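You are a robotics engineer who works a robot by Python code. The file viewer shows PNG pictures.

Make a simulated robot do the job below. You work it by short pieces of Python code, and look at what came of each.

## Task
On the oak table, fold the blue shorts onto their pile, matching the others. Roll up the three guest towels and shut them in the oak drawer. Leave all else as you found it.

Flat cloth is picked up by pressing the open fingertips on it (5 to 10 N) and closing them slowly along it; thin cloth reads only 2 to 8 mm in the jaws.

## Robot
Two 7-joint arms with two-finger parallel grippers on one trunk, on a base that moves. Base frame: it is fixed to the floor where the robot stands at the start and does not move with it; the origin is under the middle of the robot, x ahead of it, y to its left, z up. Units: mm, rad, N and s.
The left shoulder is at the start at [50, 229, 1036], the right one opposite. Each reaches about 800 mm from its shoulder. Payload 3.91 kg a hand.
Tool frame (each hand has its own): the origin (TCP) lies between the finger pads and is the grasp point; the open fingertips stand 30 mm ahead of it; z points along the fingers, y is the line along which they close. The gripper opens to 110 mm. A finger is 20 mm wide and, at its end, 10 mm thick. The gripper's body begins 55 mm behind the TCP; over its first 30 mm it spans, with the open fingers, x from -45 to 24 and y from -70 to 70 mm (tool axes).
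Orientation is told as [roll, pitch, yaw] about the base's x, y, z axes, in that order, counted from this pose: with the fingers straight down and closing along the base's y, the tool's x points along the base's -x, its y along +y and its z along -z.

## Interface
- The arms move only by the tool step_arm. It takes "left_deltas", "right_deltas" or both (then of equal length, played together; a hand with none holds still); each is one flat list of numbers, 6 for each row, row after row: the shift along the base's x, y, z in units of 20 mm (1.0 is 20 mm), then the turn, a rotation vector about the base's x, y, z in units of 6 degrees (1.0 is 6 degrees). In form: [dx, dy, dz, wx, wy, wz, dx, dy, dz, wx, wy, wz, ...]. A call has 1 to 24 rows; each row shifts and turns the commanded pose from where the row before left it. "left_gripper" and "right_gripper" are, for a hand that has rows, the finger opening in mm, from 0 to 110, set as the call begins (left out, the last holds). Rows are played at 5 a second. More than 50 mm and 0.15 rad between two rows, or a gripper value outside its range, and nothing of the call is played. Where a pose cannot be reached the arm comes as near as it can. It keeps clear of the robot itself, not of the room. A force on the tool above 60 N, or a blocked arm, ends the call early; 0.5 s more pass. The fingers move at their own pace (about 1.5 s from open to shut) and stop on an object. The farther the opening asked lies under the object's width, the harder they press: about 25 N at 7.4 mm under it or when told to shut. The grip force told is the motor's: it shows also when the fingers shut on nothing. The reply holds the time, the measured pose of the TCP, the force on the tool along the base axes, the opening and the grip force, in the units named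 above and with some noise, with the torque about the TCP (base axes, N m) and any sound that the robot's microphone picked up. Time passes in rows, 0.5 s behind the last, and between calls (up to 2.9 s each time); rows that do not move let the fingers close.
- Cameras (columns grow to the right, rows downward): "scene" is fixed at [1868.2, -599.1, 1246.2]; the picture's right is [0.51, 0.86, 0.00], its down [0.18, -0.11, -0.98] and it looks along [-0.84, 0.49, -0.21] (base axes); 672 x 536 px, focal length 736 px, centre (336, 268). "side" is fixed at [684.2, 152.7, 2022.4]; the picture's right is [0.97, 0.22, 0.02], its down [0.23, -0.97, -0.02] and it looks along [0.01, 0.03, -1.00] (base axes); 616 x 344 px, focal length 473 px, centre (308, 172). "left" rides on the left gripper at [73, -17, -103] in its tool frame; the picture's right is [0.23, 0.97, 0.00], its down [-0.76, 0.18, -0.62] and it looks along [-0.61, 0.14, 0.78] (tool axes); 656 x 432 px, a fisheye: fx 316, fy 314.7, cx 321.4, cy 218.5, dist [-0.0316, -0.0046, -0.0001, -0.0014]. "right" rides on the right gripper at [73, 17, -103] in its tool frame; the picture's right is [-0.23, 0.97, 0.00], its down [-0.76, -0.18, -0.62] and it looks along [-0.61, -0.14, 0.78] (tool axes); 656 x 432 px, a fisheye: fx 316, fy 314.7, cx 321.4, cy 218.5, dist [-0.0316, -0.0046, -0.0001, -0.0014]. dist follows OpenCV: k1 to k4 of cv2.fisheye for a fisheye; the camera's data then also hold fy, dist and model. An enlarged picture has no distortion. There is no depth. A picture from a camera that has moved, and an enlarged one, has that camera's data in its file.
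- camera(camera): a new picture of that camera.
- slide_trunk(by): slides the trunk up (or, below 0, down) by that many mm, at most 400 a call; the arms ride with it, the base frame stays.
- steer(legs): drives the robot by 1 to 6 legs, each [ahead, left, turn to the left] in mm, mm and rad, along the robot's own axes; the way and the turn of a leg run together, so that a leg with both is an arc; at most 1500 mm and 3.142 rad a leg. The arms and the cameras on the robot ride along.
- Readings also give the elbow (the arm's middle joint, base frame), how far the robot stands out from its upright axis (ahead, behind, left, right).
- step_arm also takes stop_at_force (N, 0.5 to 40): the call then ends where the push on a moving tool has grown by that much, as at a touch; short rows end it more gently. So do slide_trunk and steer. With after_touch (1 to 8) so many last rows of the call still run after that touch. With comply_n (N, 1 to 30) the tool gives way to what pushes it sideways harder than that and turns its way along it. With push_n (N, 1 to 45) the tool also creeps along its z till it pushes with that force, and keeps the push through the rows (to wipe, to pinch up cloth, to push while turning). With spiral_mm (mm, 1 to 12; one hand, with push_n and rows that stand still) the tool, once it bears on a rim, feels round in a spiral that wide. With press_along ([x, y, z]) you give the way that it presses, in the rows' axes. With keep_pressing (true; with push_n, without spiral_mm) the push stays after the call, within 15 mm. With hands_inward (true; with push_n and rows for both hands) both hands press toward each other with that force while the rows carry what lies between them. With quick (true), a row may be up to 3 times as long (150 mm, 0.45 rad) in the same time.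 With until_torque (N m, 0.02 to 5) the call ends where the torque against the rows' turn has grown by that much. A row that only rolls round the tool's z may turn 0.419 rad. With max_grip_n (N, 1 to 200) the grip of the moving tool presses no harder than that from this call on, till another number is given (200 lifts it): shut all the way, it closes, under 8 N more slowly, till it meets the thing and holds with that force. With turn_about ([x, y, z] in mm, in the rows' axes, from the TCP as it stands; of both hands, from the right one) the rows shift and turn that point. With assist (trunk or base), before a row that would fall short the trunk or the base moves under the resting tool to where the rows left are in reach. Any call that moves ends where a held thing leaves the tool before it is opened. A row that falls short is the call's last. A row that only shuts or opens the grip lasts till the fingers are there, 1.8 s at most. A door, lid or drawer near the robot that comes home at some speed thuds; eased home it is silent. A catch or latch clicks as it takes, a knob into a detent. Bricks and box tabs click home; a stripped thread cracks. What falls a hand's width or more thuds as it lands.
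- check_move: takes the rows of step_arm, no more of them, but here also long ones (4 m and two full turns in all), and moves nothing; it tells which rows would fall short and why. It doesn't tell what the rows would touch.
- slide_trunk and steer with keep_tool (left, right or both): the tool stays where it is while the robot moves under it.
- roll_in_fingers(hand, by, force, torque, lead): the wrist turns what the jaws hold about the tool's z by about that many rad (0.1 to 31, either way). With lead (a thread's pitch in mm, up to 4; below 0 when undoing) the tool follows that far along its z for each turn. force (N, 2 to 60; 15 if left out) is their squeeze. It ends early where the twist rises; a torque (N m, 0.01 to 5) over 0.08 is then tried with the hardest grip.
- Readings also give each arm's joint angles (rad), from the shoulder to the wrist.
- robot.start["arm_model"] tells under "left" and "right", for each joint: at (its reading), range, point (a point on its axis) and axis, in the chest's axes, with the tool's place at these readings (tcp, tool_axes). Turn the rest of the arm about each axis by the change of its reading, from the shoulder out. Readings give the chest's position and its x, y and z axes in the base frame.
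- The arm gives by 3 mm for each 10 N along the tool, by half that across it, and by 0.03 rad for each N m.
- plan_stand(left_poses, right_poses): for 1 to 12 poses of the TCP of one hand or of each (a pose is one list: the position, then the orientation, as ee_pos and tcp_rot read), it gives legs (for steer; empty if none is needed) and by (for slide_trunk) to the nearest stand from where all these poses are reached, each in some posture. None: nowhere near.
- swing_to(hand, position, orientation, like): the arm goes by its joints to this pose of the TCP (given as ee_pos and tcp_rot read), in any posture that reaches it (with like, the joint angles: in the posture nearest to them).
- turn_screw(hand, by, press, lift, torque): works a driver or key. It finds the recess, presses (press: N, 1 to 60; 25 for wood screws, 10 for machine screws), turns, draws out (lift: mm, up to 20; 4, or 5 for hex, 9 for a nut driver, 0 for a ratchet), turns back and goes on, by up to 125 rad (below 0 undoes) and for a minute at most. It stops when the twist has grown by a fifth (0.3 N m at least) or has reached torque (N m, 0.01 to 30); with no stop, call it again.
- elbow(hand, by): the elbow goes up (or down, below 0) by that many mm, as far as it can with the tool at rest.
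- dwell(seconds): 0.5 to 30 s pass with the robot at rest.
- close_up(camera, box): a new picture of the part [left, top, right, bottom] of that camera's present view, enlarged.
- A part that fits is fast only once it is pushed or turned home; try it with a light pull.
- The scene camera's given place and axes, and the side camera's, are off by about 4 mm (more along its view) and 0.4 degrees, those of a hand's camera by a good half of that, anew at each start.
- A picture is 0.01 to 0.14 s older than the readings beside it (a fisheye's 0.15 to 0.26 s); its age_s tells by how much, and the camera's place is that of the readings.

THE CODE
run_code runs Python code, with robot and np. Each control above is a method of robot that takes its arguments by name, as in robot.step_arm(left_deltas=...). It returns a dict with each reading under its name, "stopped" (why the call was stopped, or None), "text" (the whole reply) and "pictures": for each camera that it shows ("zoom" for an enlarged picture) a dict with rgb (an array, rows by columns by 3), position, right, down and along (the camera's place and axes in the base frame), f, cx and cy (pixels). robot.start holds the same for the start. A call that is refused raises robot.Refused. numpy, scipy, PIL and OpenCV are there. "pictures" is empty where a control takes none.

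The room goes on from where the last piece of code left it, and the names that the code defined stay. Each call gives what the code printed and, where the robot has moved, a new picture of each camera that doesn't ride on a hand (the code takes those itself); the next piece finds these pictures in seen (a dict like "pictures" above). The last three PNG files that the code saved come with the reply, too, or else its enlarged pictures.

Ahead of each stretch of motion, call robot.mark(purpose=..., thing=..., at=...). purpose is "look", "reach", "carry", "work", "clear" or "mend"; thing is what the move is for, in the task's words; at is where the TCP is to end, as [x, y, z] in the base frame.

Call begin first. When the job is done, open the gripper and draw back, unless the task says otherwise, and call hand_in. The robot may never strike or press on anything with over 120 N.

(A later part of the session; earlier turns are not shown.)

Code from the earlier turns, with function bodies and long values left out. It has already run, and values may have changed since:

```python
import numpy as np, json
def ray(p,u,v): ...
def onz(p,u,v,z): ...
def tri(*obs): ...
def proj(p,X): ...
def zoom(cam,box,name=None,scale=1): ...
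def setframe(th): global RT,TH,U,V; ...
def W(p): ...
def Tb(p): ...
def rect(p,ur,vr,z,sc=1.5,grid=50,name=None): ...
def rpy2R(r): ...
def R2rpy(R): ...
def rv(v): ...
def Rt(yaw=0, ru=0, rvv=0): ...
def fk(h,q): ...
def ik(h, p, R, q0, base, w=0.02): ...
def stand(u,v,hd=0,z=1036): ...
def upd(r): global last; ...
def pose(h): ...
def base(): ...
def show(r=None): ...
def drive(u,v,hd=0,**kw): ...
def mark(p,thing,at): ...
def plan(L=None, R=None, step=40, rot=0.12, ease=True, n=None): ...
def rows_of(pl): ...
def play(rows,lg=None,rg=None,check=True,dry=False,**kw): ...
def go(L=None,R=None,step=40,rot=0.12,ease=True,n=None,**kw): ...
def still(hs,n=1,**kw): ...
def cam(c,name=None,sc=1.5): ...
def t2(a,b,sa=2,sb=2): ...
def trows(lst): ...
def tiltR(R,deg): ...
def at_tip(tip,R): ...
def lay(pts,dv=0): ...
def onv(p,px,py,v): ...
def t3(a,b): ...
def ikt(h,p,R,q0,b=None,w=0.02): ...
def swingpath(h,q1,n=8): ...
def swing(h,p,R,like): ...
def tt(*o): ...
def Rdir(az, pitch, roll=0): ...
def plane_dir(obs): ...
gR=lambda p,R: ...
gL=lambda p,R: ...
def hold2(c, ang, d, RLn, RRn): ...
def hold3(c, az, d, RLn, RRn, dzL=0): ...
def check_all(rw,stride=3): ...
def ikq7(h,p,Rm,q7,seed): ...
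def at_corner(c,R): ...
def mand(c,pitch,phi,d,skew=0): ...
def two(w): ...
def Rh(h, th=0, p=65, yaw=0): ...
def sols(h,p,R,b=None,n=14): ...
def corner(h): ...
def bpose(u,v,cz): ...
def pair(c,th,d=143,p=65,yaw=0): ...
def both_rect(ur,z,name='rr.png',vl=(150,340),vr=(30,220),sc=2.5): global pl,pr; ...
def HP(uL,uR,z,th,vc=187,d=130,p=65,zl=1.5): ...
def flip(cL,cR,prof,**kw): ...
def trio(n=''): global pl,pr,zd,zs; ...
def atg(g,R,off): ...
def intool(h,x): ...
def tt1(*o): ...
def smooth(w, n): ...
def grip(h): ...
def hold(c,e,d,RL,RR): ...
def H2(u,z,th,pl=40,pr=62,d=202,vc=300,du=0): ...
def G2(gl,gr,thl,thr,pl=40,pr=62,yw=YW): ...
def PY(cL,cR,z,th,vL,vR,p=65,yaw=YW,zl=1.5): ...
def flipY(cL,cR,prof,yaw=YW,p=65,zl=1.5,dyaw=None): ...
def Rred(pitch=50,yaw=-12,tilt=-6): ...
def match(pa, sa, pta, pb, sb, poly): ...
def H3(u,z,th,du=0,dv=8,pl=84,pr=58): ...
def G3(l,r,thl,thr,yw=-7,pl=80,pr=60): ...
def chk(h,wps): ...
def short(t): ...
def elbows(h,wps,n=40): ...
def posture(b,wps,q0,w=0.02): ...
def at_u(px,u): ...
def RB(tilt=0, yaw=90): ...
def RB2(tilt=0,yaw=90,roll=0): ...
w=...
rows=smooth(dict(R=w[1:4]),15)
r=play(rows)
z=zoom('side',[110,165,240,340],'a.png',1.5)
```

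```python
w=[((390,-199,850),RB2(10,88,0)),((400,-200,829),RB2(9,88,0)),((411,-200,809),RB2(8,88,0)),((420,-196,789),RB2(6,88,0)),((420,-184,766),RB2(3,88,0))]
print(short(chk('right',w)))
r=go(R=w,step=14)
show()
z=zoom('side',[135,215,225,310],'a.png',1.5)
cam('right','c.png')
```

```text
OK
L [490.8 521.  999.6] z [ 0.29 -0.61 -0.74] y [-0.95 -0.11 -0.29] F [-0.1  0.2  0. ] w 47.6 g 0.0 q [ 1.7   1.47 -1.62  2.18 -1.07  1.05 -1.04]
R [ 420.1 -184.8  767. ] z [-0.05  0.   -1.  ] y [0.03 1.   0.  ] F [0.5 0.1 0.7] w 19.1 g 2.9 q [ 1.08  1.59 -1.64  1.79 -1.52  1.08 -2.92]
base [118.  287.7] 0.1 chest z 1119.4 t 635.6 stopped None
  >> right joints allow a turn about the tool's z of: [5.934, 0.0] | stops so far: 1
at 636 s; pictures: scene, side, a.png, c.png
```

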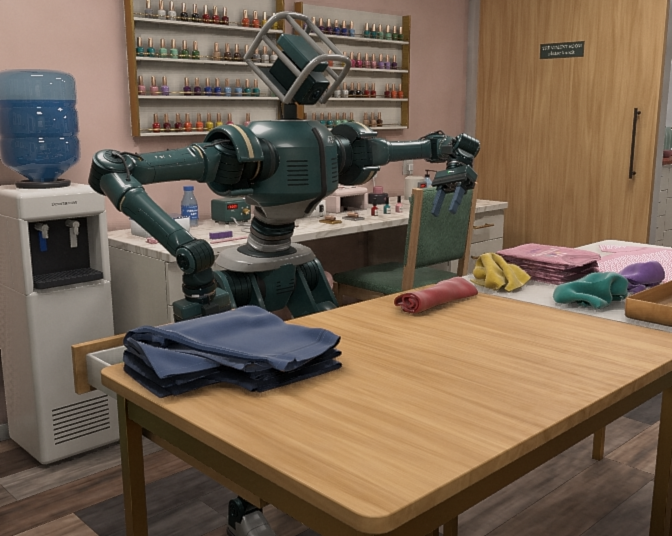

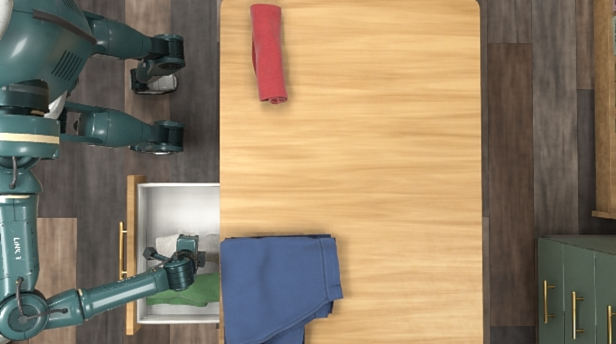

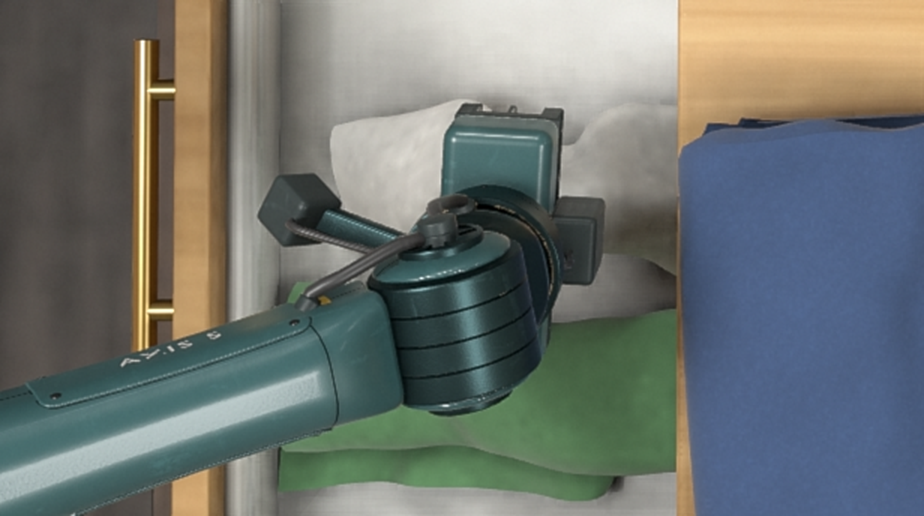

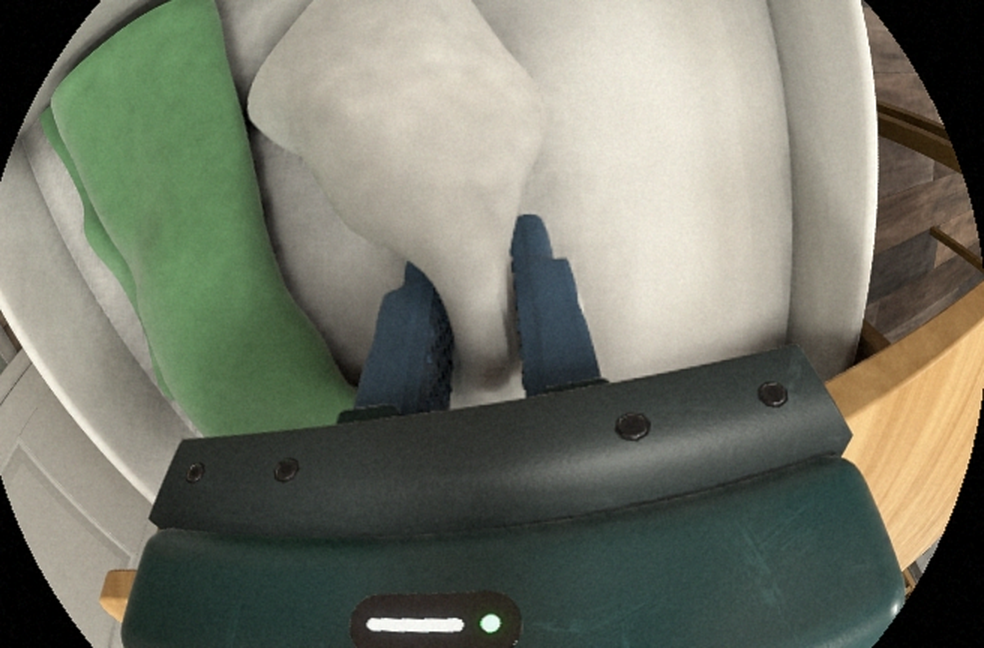

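```python
Rw=RB2(0,88,0)
r=go(R=[((419,-179,746),RB2(1,88,0)),((413,-178,735),Rw),((403,-178,732),Rw)],step=8)
show()
z=zoom('side',[135,215,225,310],'a.png',1.5)
cam('right','c.png')
```

```text
L [490.7 521.2 999.4] z [ 0.29 -0.61 -0.74] y [-0.95 -0.11 -0.29] F [-0.1  0.2 -0.1] w 47.6 g 0.0 q [ 1.7   1.47 -1.62  2.18 -1.07  1.05 -1.04]
R [ 403.6 -177.3  733.2] z [ 0. -0. -1.] y [ 0.04  1.   -0.  ] F [2.7 0.2 5. ] w 19.3 g 3.5 q [ 1.    1.6  -1.69  1.83 -1.59  0.88 -2.88]
base [118.  287.7] 0.1 chest z 1119.4 t 637.4 stopped None
  >> right joints allow a turn about the tool's z of: [5.76, 0.0] | stops so far: 1
at 637 s; pictures: scene, side, a.png, c.png
```

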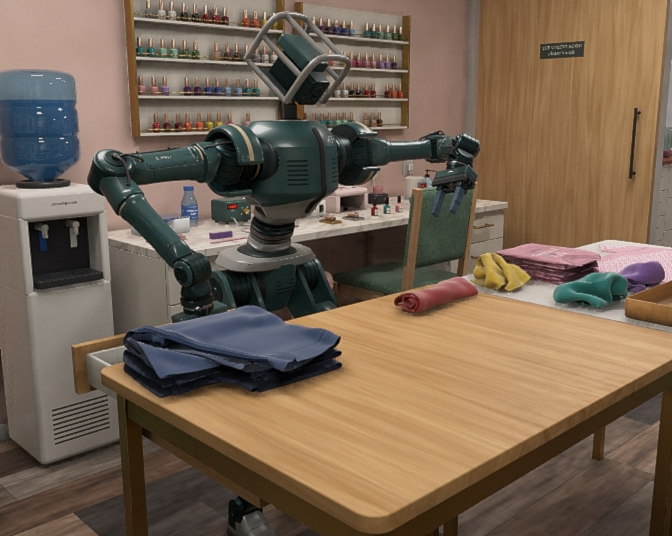

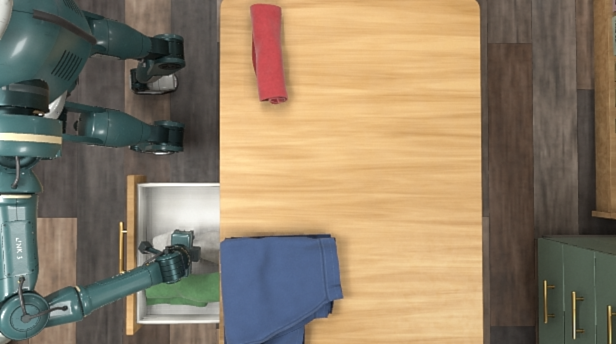

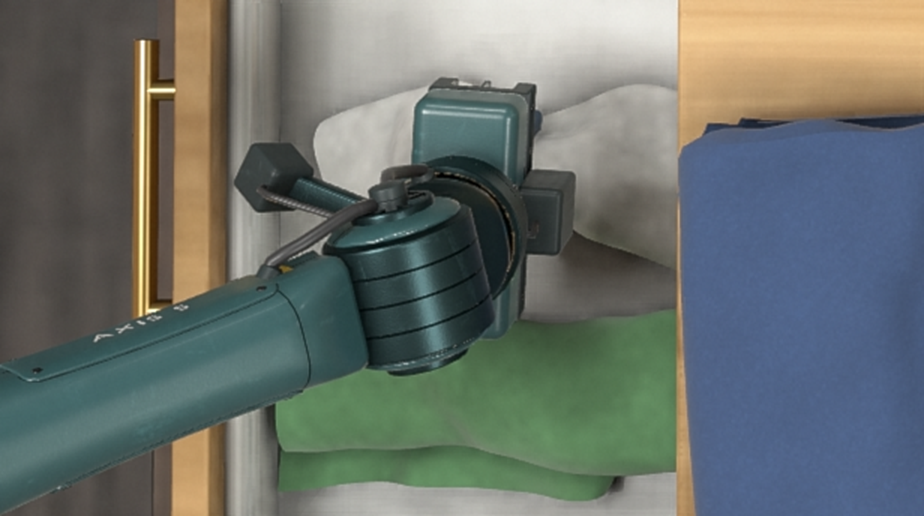

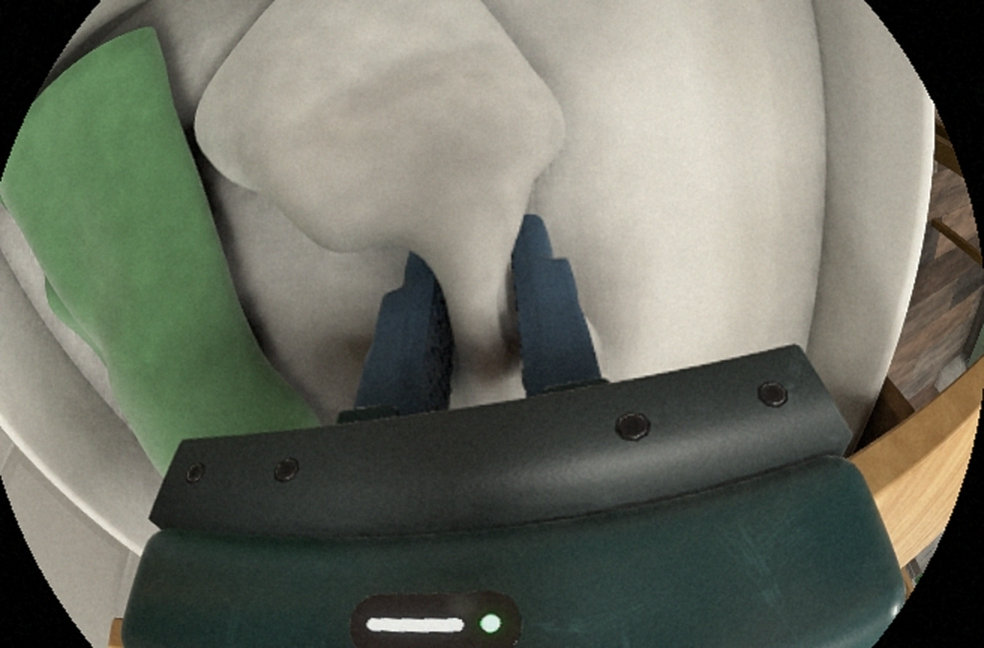

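```python
mark('clear','white guest towel',(405,-150,860))
p0,R0=pose('right')
r=go(R=[(p0+[2,0,2],R0)],n=3,ease=False,rg=88)
r=go(R=[((405,-176,790),Rw),((405,-150,860),RB2(0,84,0))],step=40)
show()
p=cam('right','a.png')
rect(p,(240,600),(-350,-50),705,sc=3,name='b.png')
z=zoom('side',[135,215,225,310],'c.png',1.5)
```

```text
L [490.8 521.  999.6] z [ 0.16 -0.63 -0.76] y [-0.98 -0.15 -0.09] F [-0.6  0.   0.2] w 47.6 g 0.1 q [ 1.7   1.47 -1.62  2.18 -1.07  1.05 -1.04]
R [ 404.  -150.2  860.9] z [ 0.    0.01 -1.  ] y [0.11 0.99 0.01] F [0.5 0.3 0.2] w 87.9 g 0.0 q [ 1.12  1.77 -1.43  2.16 -1.66  1.27 -2.43]
base [118.  287.7] 0.1 chest z 1119.3 t 640.6 stopped None
  >> right joints allow a turn about the tool's z of: [5.411, -0.524] | stops so far: 1
at 641 s; pictures: scene, side, a.png, b.png, c.png
```

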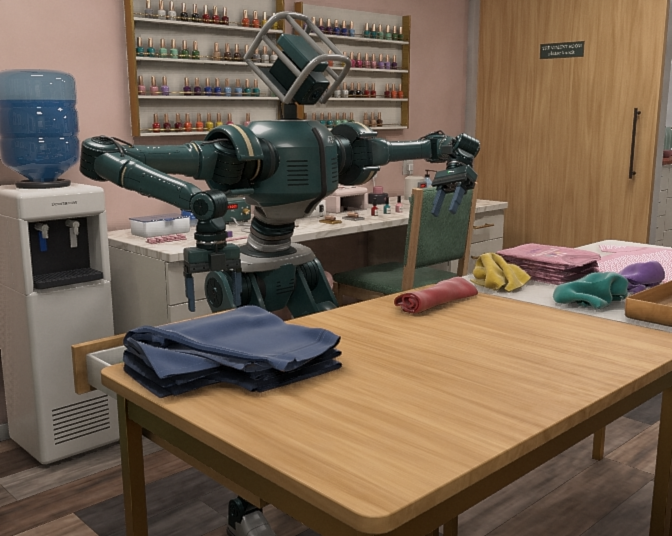

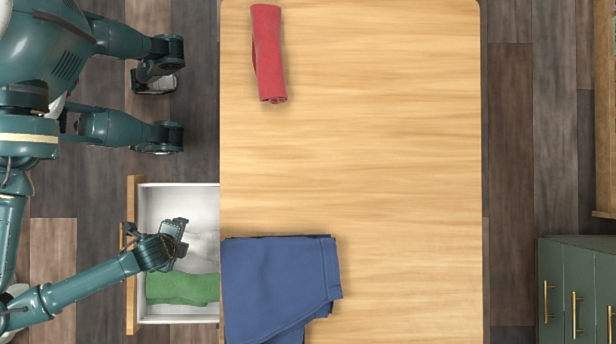

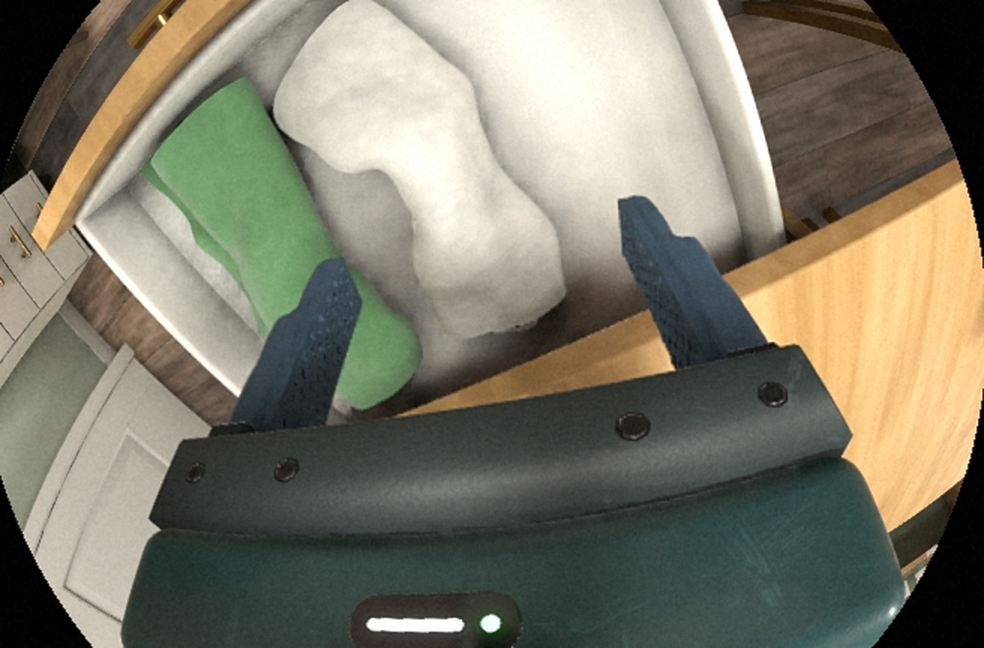

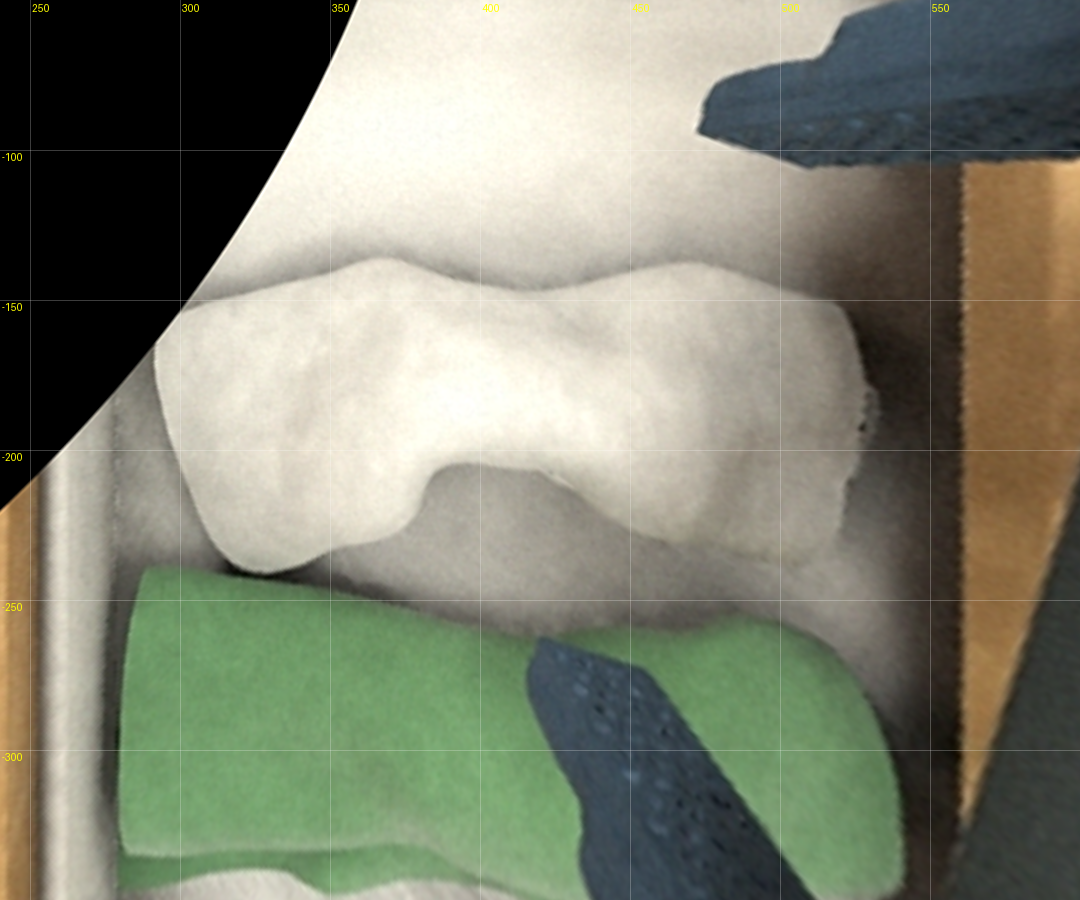

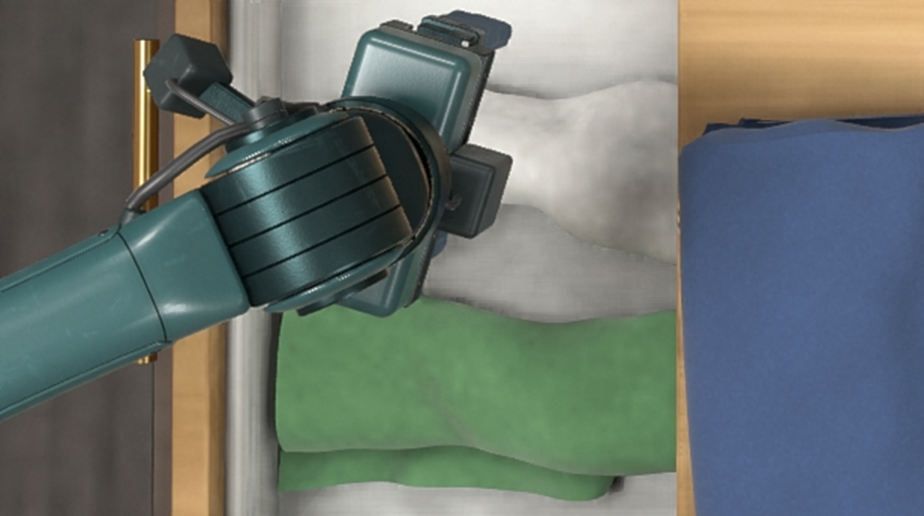

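```python
zoom('right',[160,0,400,240],'a.png',1.5)
```

```text
at 641 s; pictures: a.png
```

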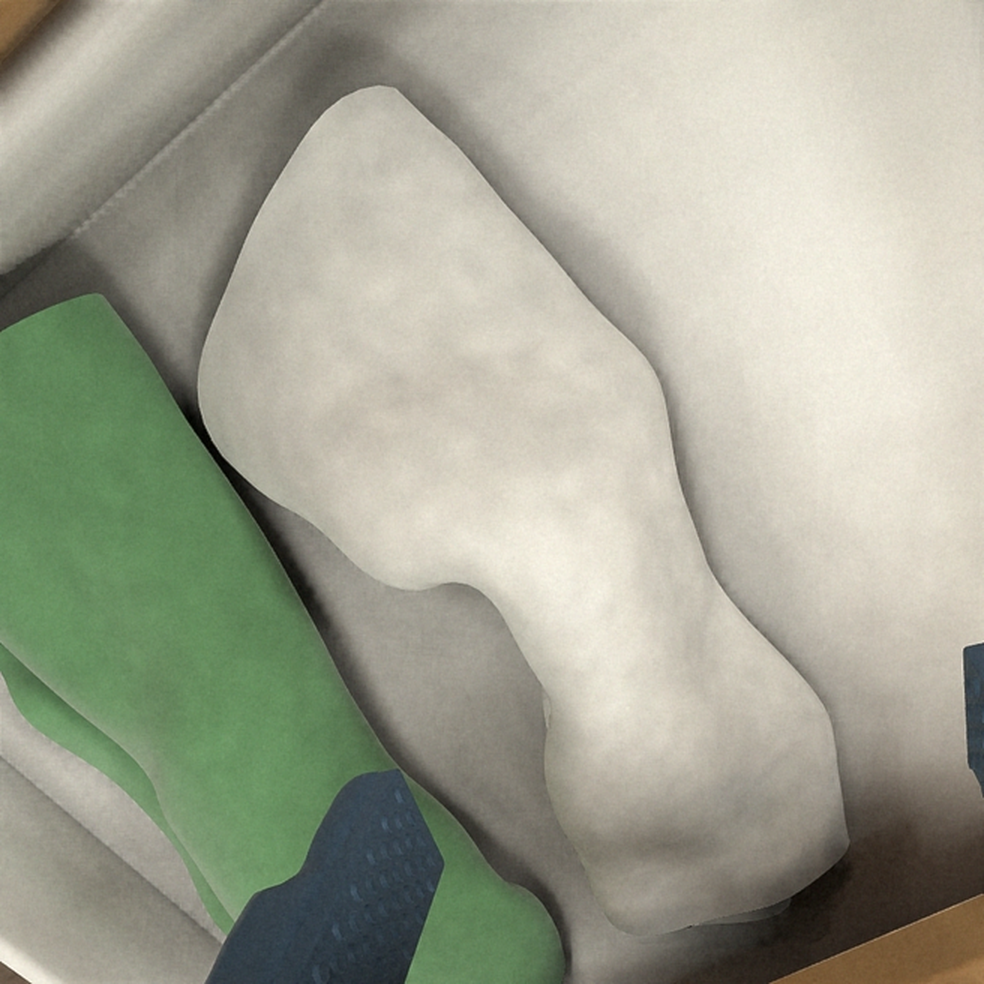

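```python
mark('mend','white guest towel',(429,-192,731))
Rw=RB2(0,89,0)
print(short(chk('right',[((411,-176,780),Rw),((412,-177,725),Rw),((429,-192,730),Rw)])))
r=go(R=[((410,-174,785),Rw),((412,-177,724),Rw)],step=35)
r=still(['right'],1,rg=34)
show()
r=go(R=[((421,-185,731),Rw),((430,-192,728),Rw)],step=7,ease=False)
show()
z=zoom('side',[135,215,225,310],'a.png',1.5)
cam('right','c.png')
```

```text
OK
L [490.8 521.  999.6] z [ 0.16 -0.63 -0.76] y [-0.98 -0.15 -0.09] F [-0.2  0.   0.1] w 47.6 g 0.0 q [ 1.7   1.47 -1.62  2.18 -1.07  1.05 -1.04]
R [ 413.2 -176.8  723.7] z [-0.01 -0.   -1.  ] y [ 0.02  1.   -0.  ] F [0.6 0.5 0.4] w 34.0 g 0.5 q [ 0.9   1.54 -1.6   1.86 -1.82  0.92 -2.54]
base [118.  287.7] 0.1 chest z 1119.3 t 643.4 stopped None
  >> right joints allow a turn about the tool's z of: [5.411, -0.349] | stops so far: 1
L [490.9 521.  999.6] z [ 0.16 -0.63 -0.76] y [-0.98 -0.15 -0.09] F [-0.5  0.1  0.2] w 47.6 g 0.1 q [ 1.7   1.47 -1.62  2.18 -1.07  1.05 -1.04]
R [ 430.  -192.4  727.8] z [-0.  0. -1.] y [0.02 1.   0.  ] F [0.3 0.7 0.5] w 34.0 g 0.4 q [ 0.92  1.52 -1.58  1.78 -1.75  0.94 -2.62]
base [118.  287.7] 0.1 chest z 1119.3 t 644.6 stopped None
  >> right joints allow a turn about the tool's z of: [5.585, -0.349] | stops so far: 1
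at 645 s; pictures: scene, side, a.png, c.png
```

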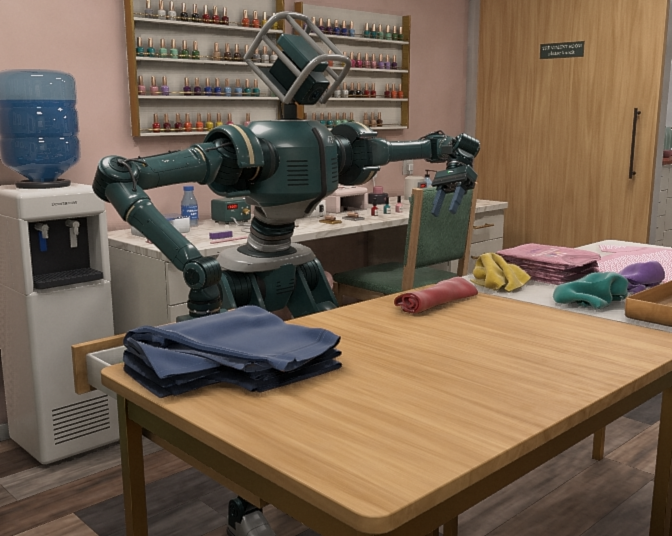

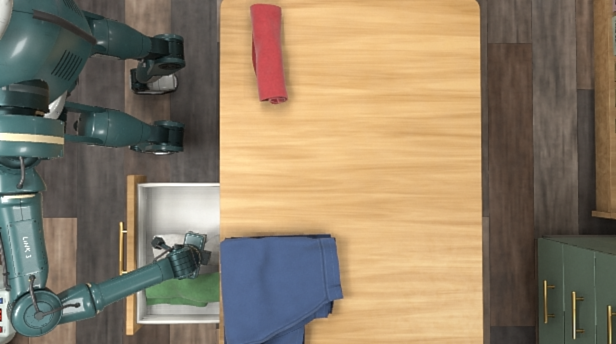

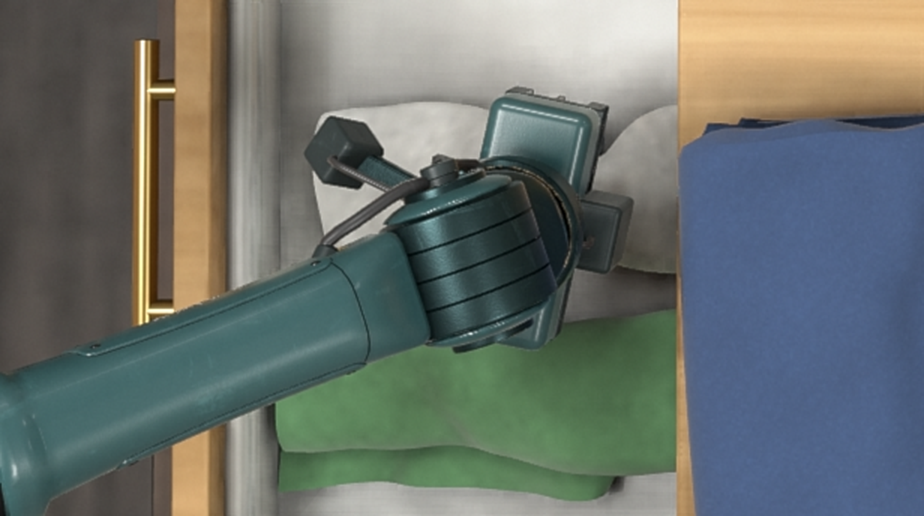

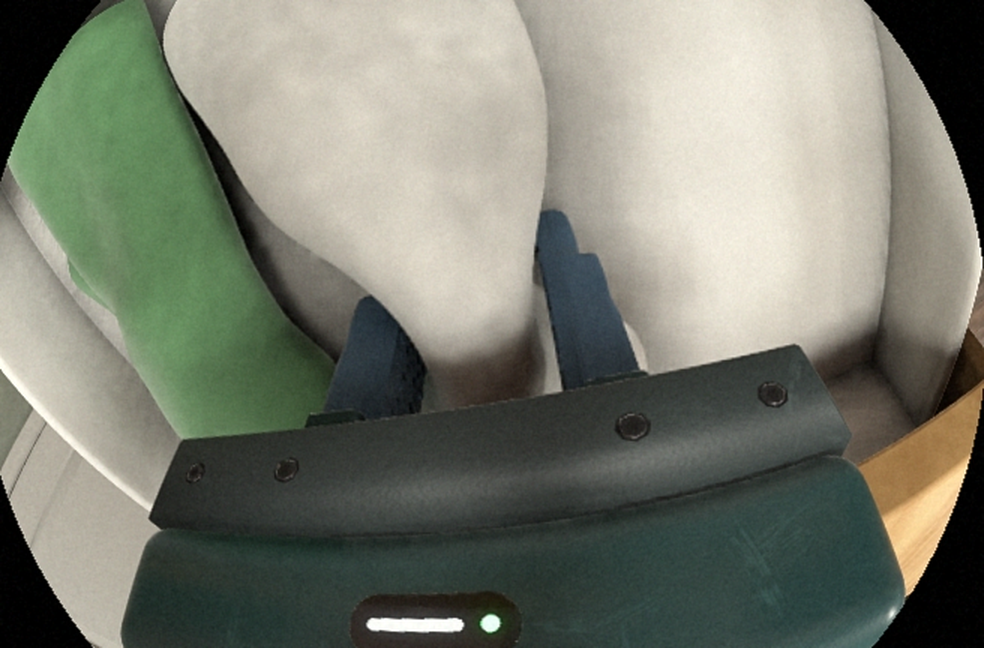

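```python
mark('clear','white guest towel',(410,-140,865))
r=go(R=[((425,-191,729),Rw)],n=3,ease=False,rg=84)
r=go(R=[((420,-186,790),Rw),((410,-140,865),RB2(0,82,0))],step=40)
show()
p=cam('right','a.png')
rect(p,(240,600),(-350,-50),705,sc=3,name='b.png')
z=zoom('side',[225,0,315,115]);rect(z,(520,720),(170,480),815,sc=3,name='c.png')
```

```text
L [490.7 520.9 999.5] z [ 0.16 -0.63 -0.76] y [-0.98 -0.15 -0.09] F [-0.2 -0.1  0.5] w 47.6 g 0.1 q [ 1.7   1.47 -1.62  2.18 -1.07  1.05 -1.04]
R [ 409.9 -139.4  864.6] z [ 0.   -0.01 -1.  ] y [ 0.14  0.99 -0.01] F [0.5 0.6 0.3] w 84.2 g 0.1 q [ 1.19  1.73 -1.46  2.18 -1.68  1.32 -2.35]
base [118.  287.7] 0.1 chest z 1119.6 t 646.9 stopped None
  >> right joints allow a turn about the tool's z of: [5.236, -0.524] | stops so far: 1
at 647 s; pictures: scene, side, a.png, b.png, c.png
```

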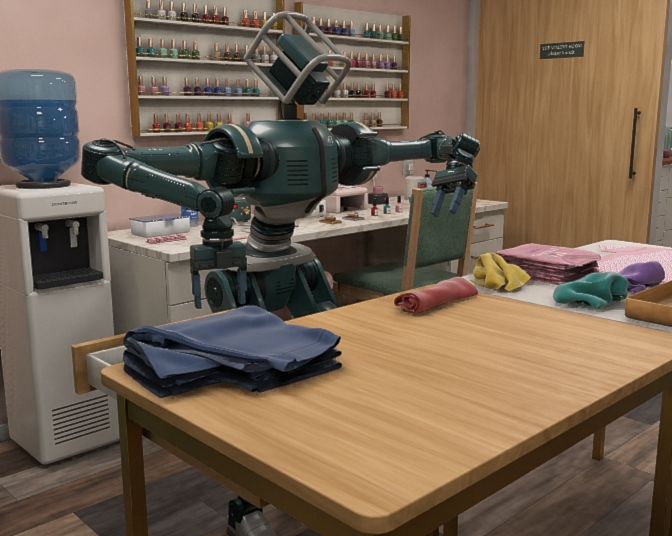

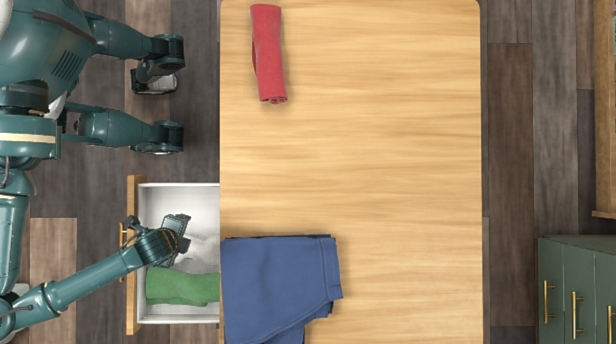

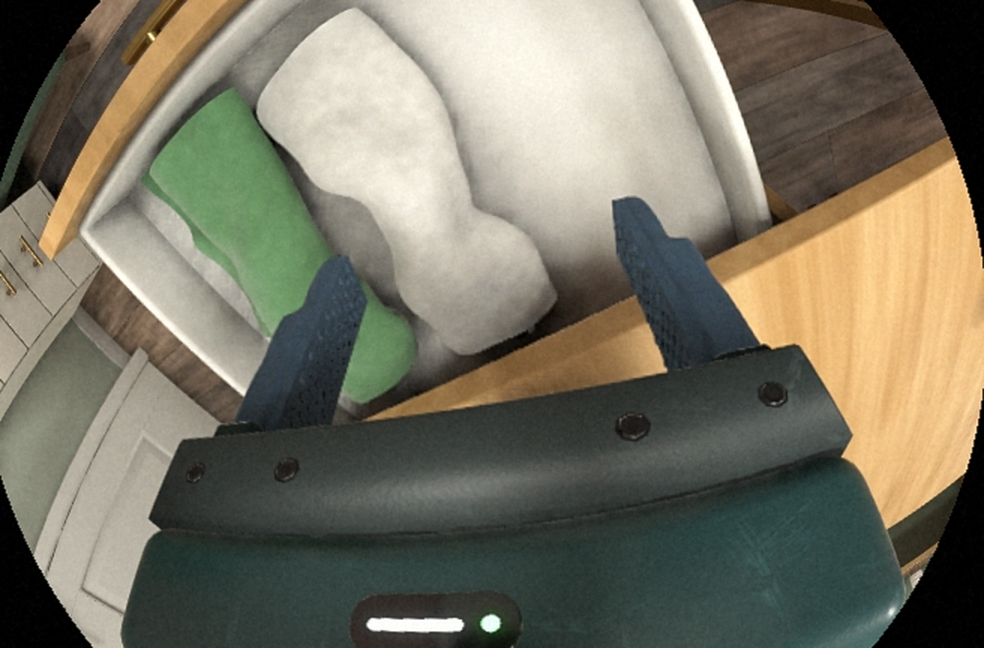

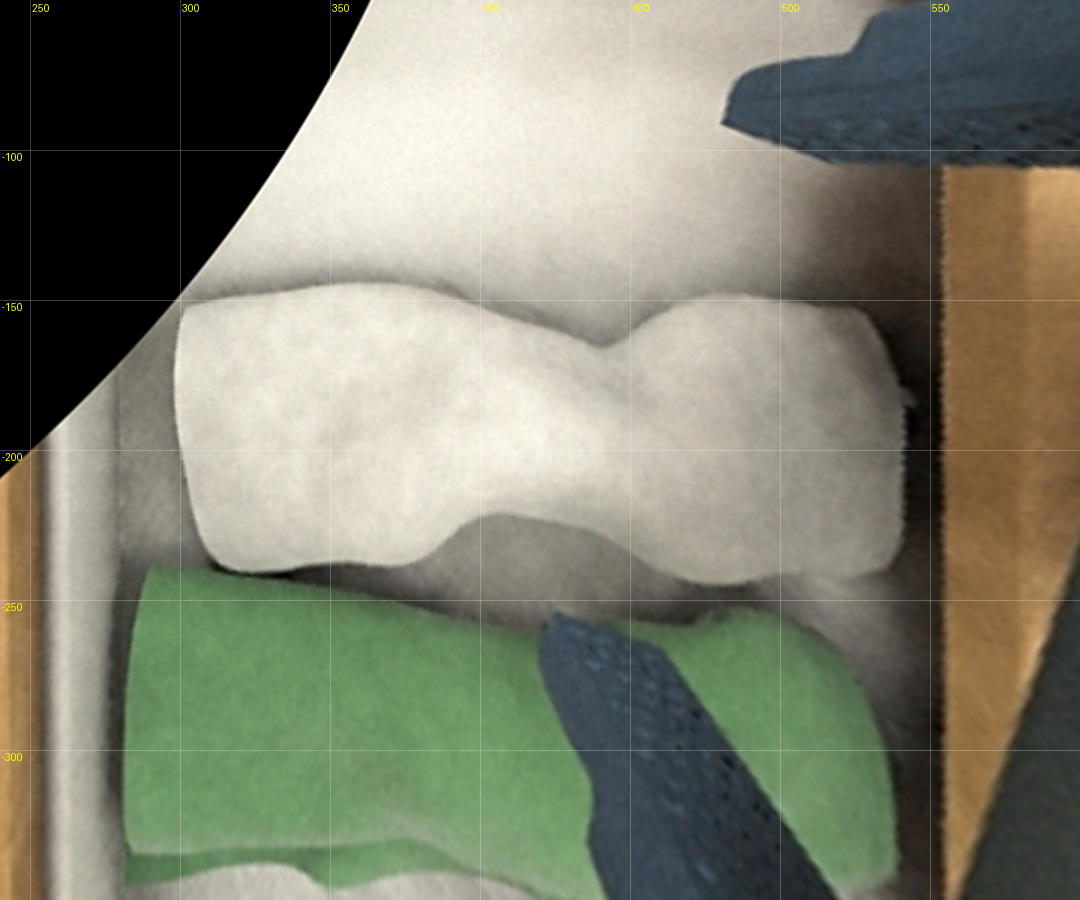

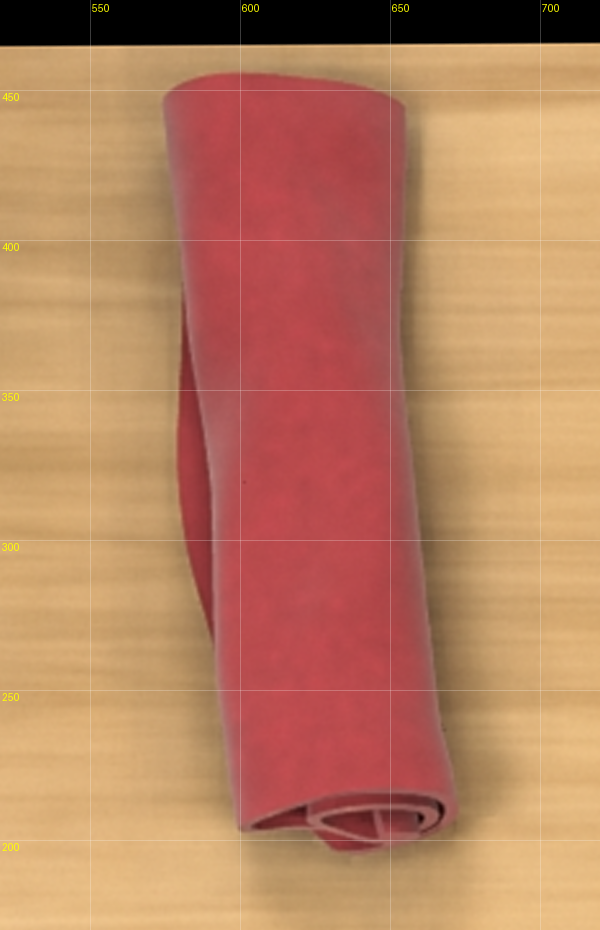

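```python
mark('reach','red guest towel',(623,320,828))
R0r=Rh('right',0,90,5)
w=[((455,-30,925),Rh('right',0,90,58)),((585,235,930),Rh('right',0,90,14)),((623,320,895),R0r)]
print(short(chk('right',w)))
r=go(R=w,step=47,rot=0.14,rg=104)
show()
p=cam('right','a.png')
rect(p,(520,720),(170,480),812,sc=3,name='b.png')
```

```text
OK
L [490.8 520.9 999.6] z [ 0.17 -0.63 -0.76] y [-0.98 -0.15 -0.09] F [-0.5 -0.2  0.4] w 47.6 g 0.1 q [ 1.7   1.47 -1.62  2.18 -1.07  1.06 -1.03]
R [623.  320.5 894.8] z [-0.  0. -1.] y [ 1.    0.08 -0.  ] F [-0.6  0.1 -0.2] w 104.2 g 0.2 q [ 1.4   0.07 -1.42  1.21 -1.77  1.63 -0.34]
base [118.  287.7] 0.1 chest z 1118.5 t 649.8 stopped None
  >> right joints allow a turn about the tool's z of: [3.491, -2.618] | stops so far: 1
at 650 s; pictures: scene, side, a.png, b.png
```

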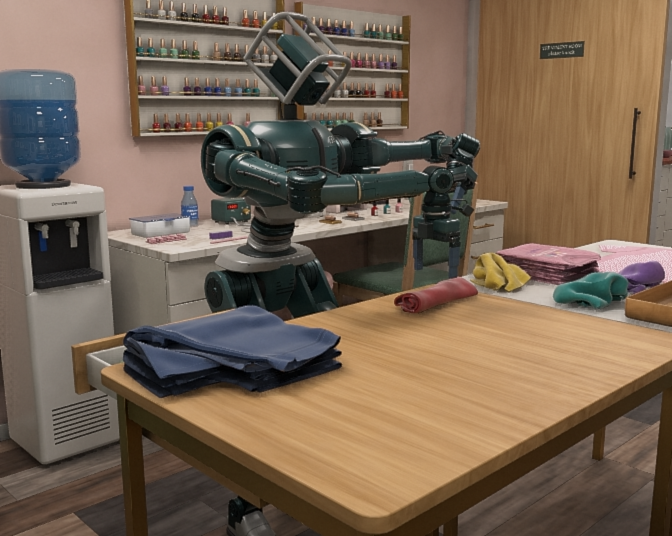

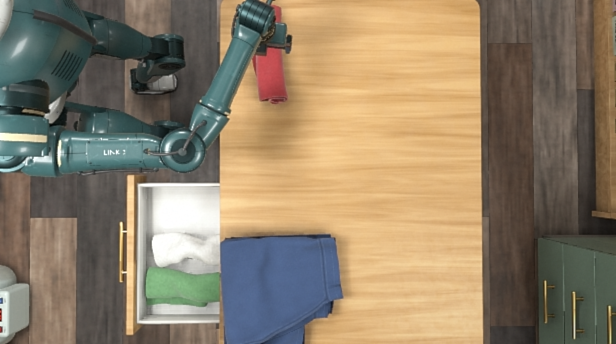

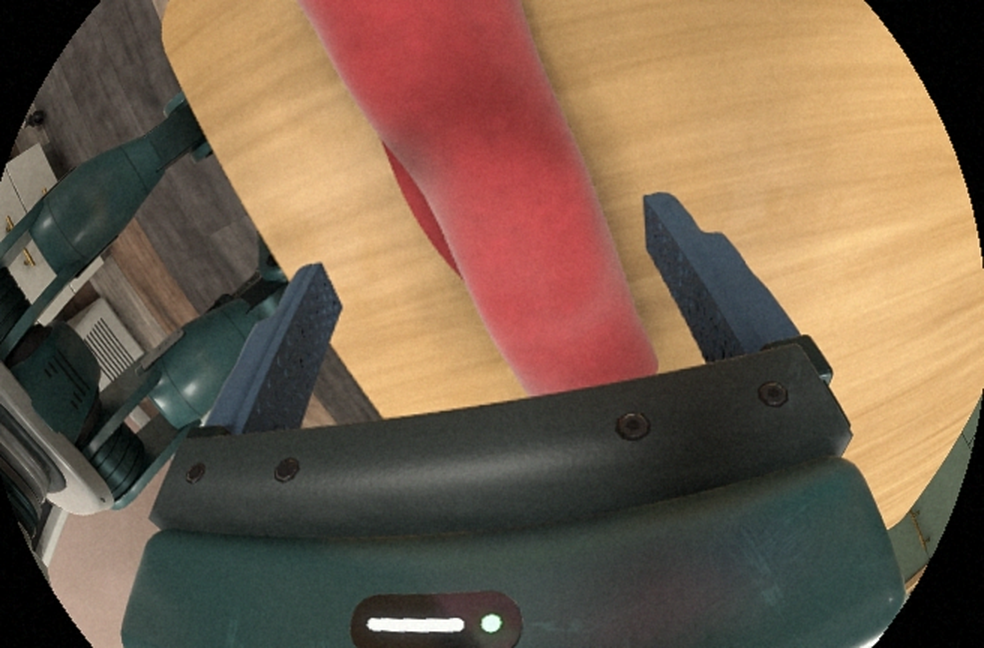

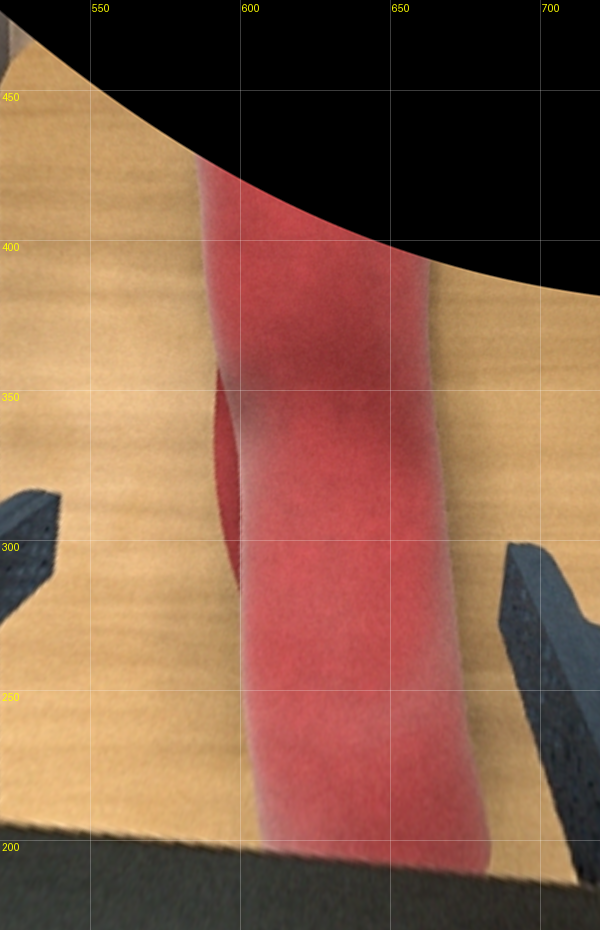

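```python
mark('reach','red guest towel',(629,323,828))
r=go(R=[((629,323,842),R0r)],step=25)
r=go(R=[((629,323,828.5),R0r)],step=5,stop_at_force=6)
show()
zoom('scene',[390,255,490,325],'a.png',1.5)
```

```text
L [490.9 521.  999.6] z [ 0.17 -0.63 -0.76] y [-0.98 -0.15 -0.09] F [-0.7  0.3  0.6] w 47.6 g 0.0 q [ 1.7   1.47 -1.62  2.18 -1.07  1.06 -1.03]
R [629.1 322.7 828.9] z [ 0. -0. -1.] y [1.   0.09 0.  ] F [0.2 0.5 0.2] w 104.2 g 0.1 q [ 1.31  0.04 -1.49  1.12 -1.84  1.51 -0.39]
base [118.  287.7] 0.1 chest z 1118.5 t 652.1 stopped None
  >> right joints allow a turn about the tool's z of: [3.491, -2.618] | stops so far: 1
at 652 s; pictures: scene, side, a.png
```

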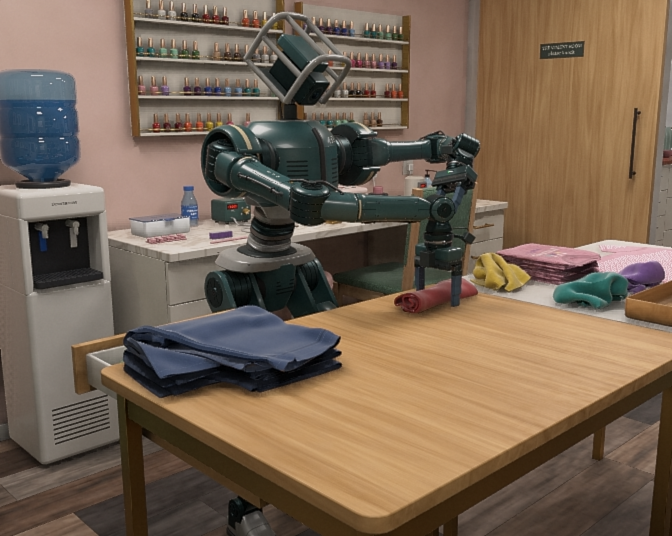

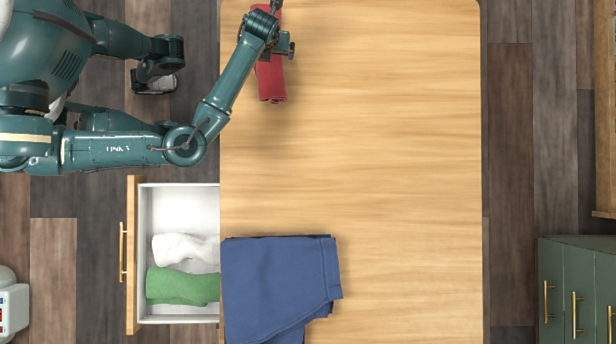

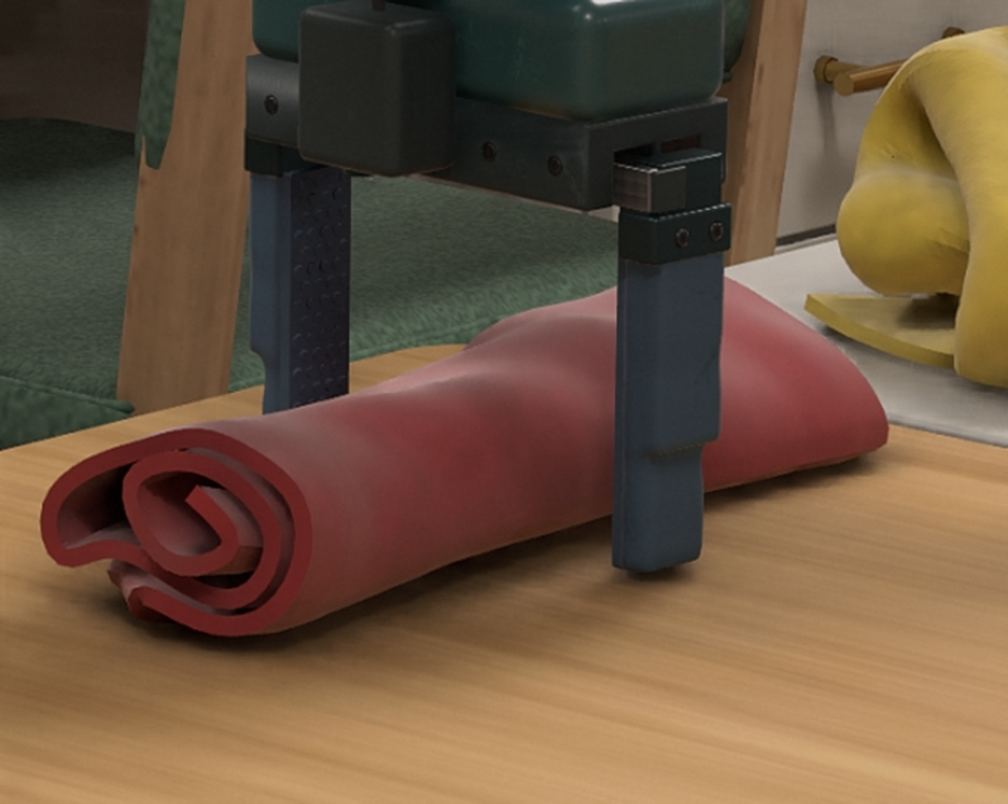

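```python
r=still(['right'],1,rg=22)
show()
mark('carry','red guest towel',(412,-80,728))
r=go(R=[((629,323,885),R0r),((622,300,980),R0r)],step=25)
show()
zoom('scene',[370,185,510,325],'a.png',1.5)
cam('right','b.png')
```

```text
L [490.8 521.  999.6] z [ 0.17 -0.63 -0.76] y [-0.98 -0.15 -0.09] F [-0.3  0.4  0.3] w 47.6 g 0.2 q [ 1.7   1.47 -1.62  2.18 -1.07  1.06 -1.03]
R [629.  322.8 829.3] z [-0.  0. -1.] y [ 1.    0.09 -0.  ] F [0.1 0.3 1.1] w 22.8 g 5.1 q [ 1.31  0.04 -1.49  1.12 -1.84  1.51 -0.39]
base [118.  287.7] 0.1 chest z 1118.6 t 654.0 stopped None
  >> right joints allow a turn about the tool's z of: [3.491, -2.618] | stops so far: 1
L [490.7 521.  999.7] z [ 0.17 -0.63 -0.76] y [-0.98 -0.15 -0.09] F [-0.3 -0.   0.3] w 47.6 g 0.0 q [ 1.7   1.47 -1.62  2.18 -1.07  1.06 -1.03]
R [628.9 322.9 862.8] z [ 0.01 -0.   -1.  ] y [1.   0.09 0.01] F [-0.1  0.3 -0.8] w 22.8 g 3.2 q [ 1.36  0.04 -1.46  1.16 -1.81  1.57 -0.37]
base [118.  287.7] 0.1 chest z 1118.5 t 654.7 stopped stopped in row 3 (right hand): the held thing left the tool; the commanded pose is now the measured one
  >> right joints allow a turn about the tool's z of: [3.491, -2.618] | stops so far: 1 | stopped in row 3 (right hand): the held thing left the tool; the commanded pose is now the measured one
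at 655 s; pictures: scene, side, a.png, b.png
```

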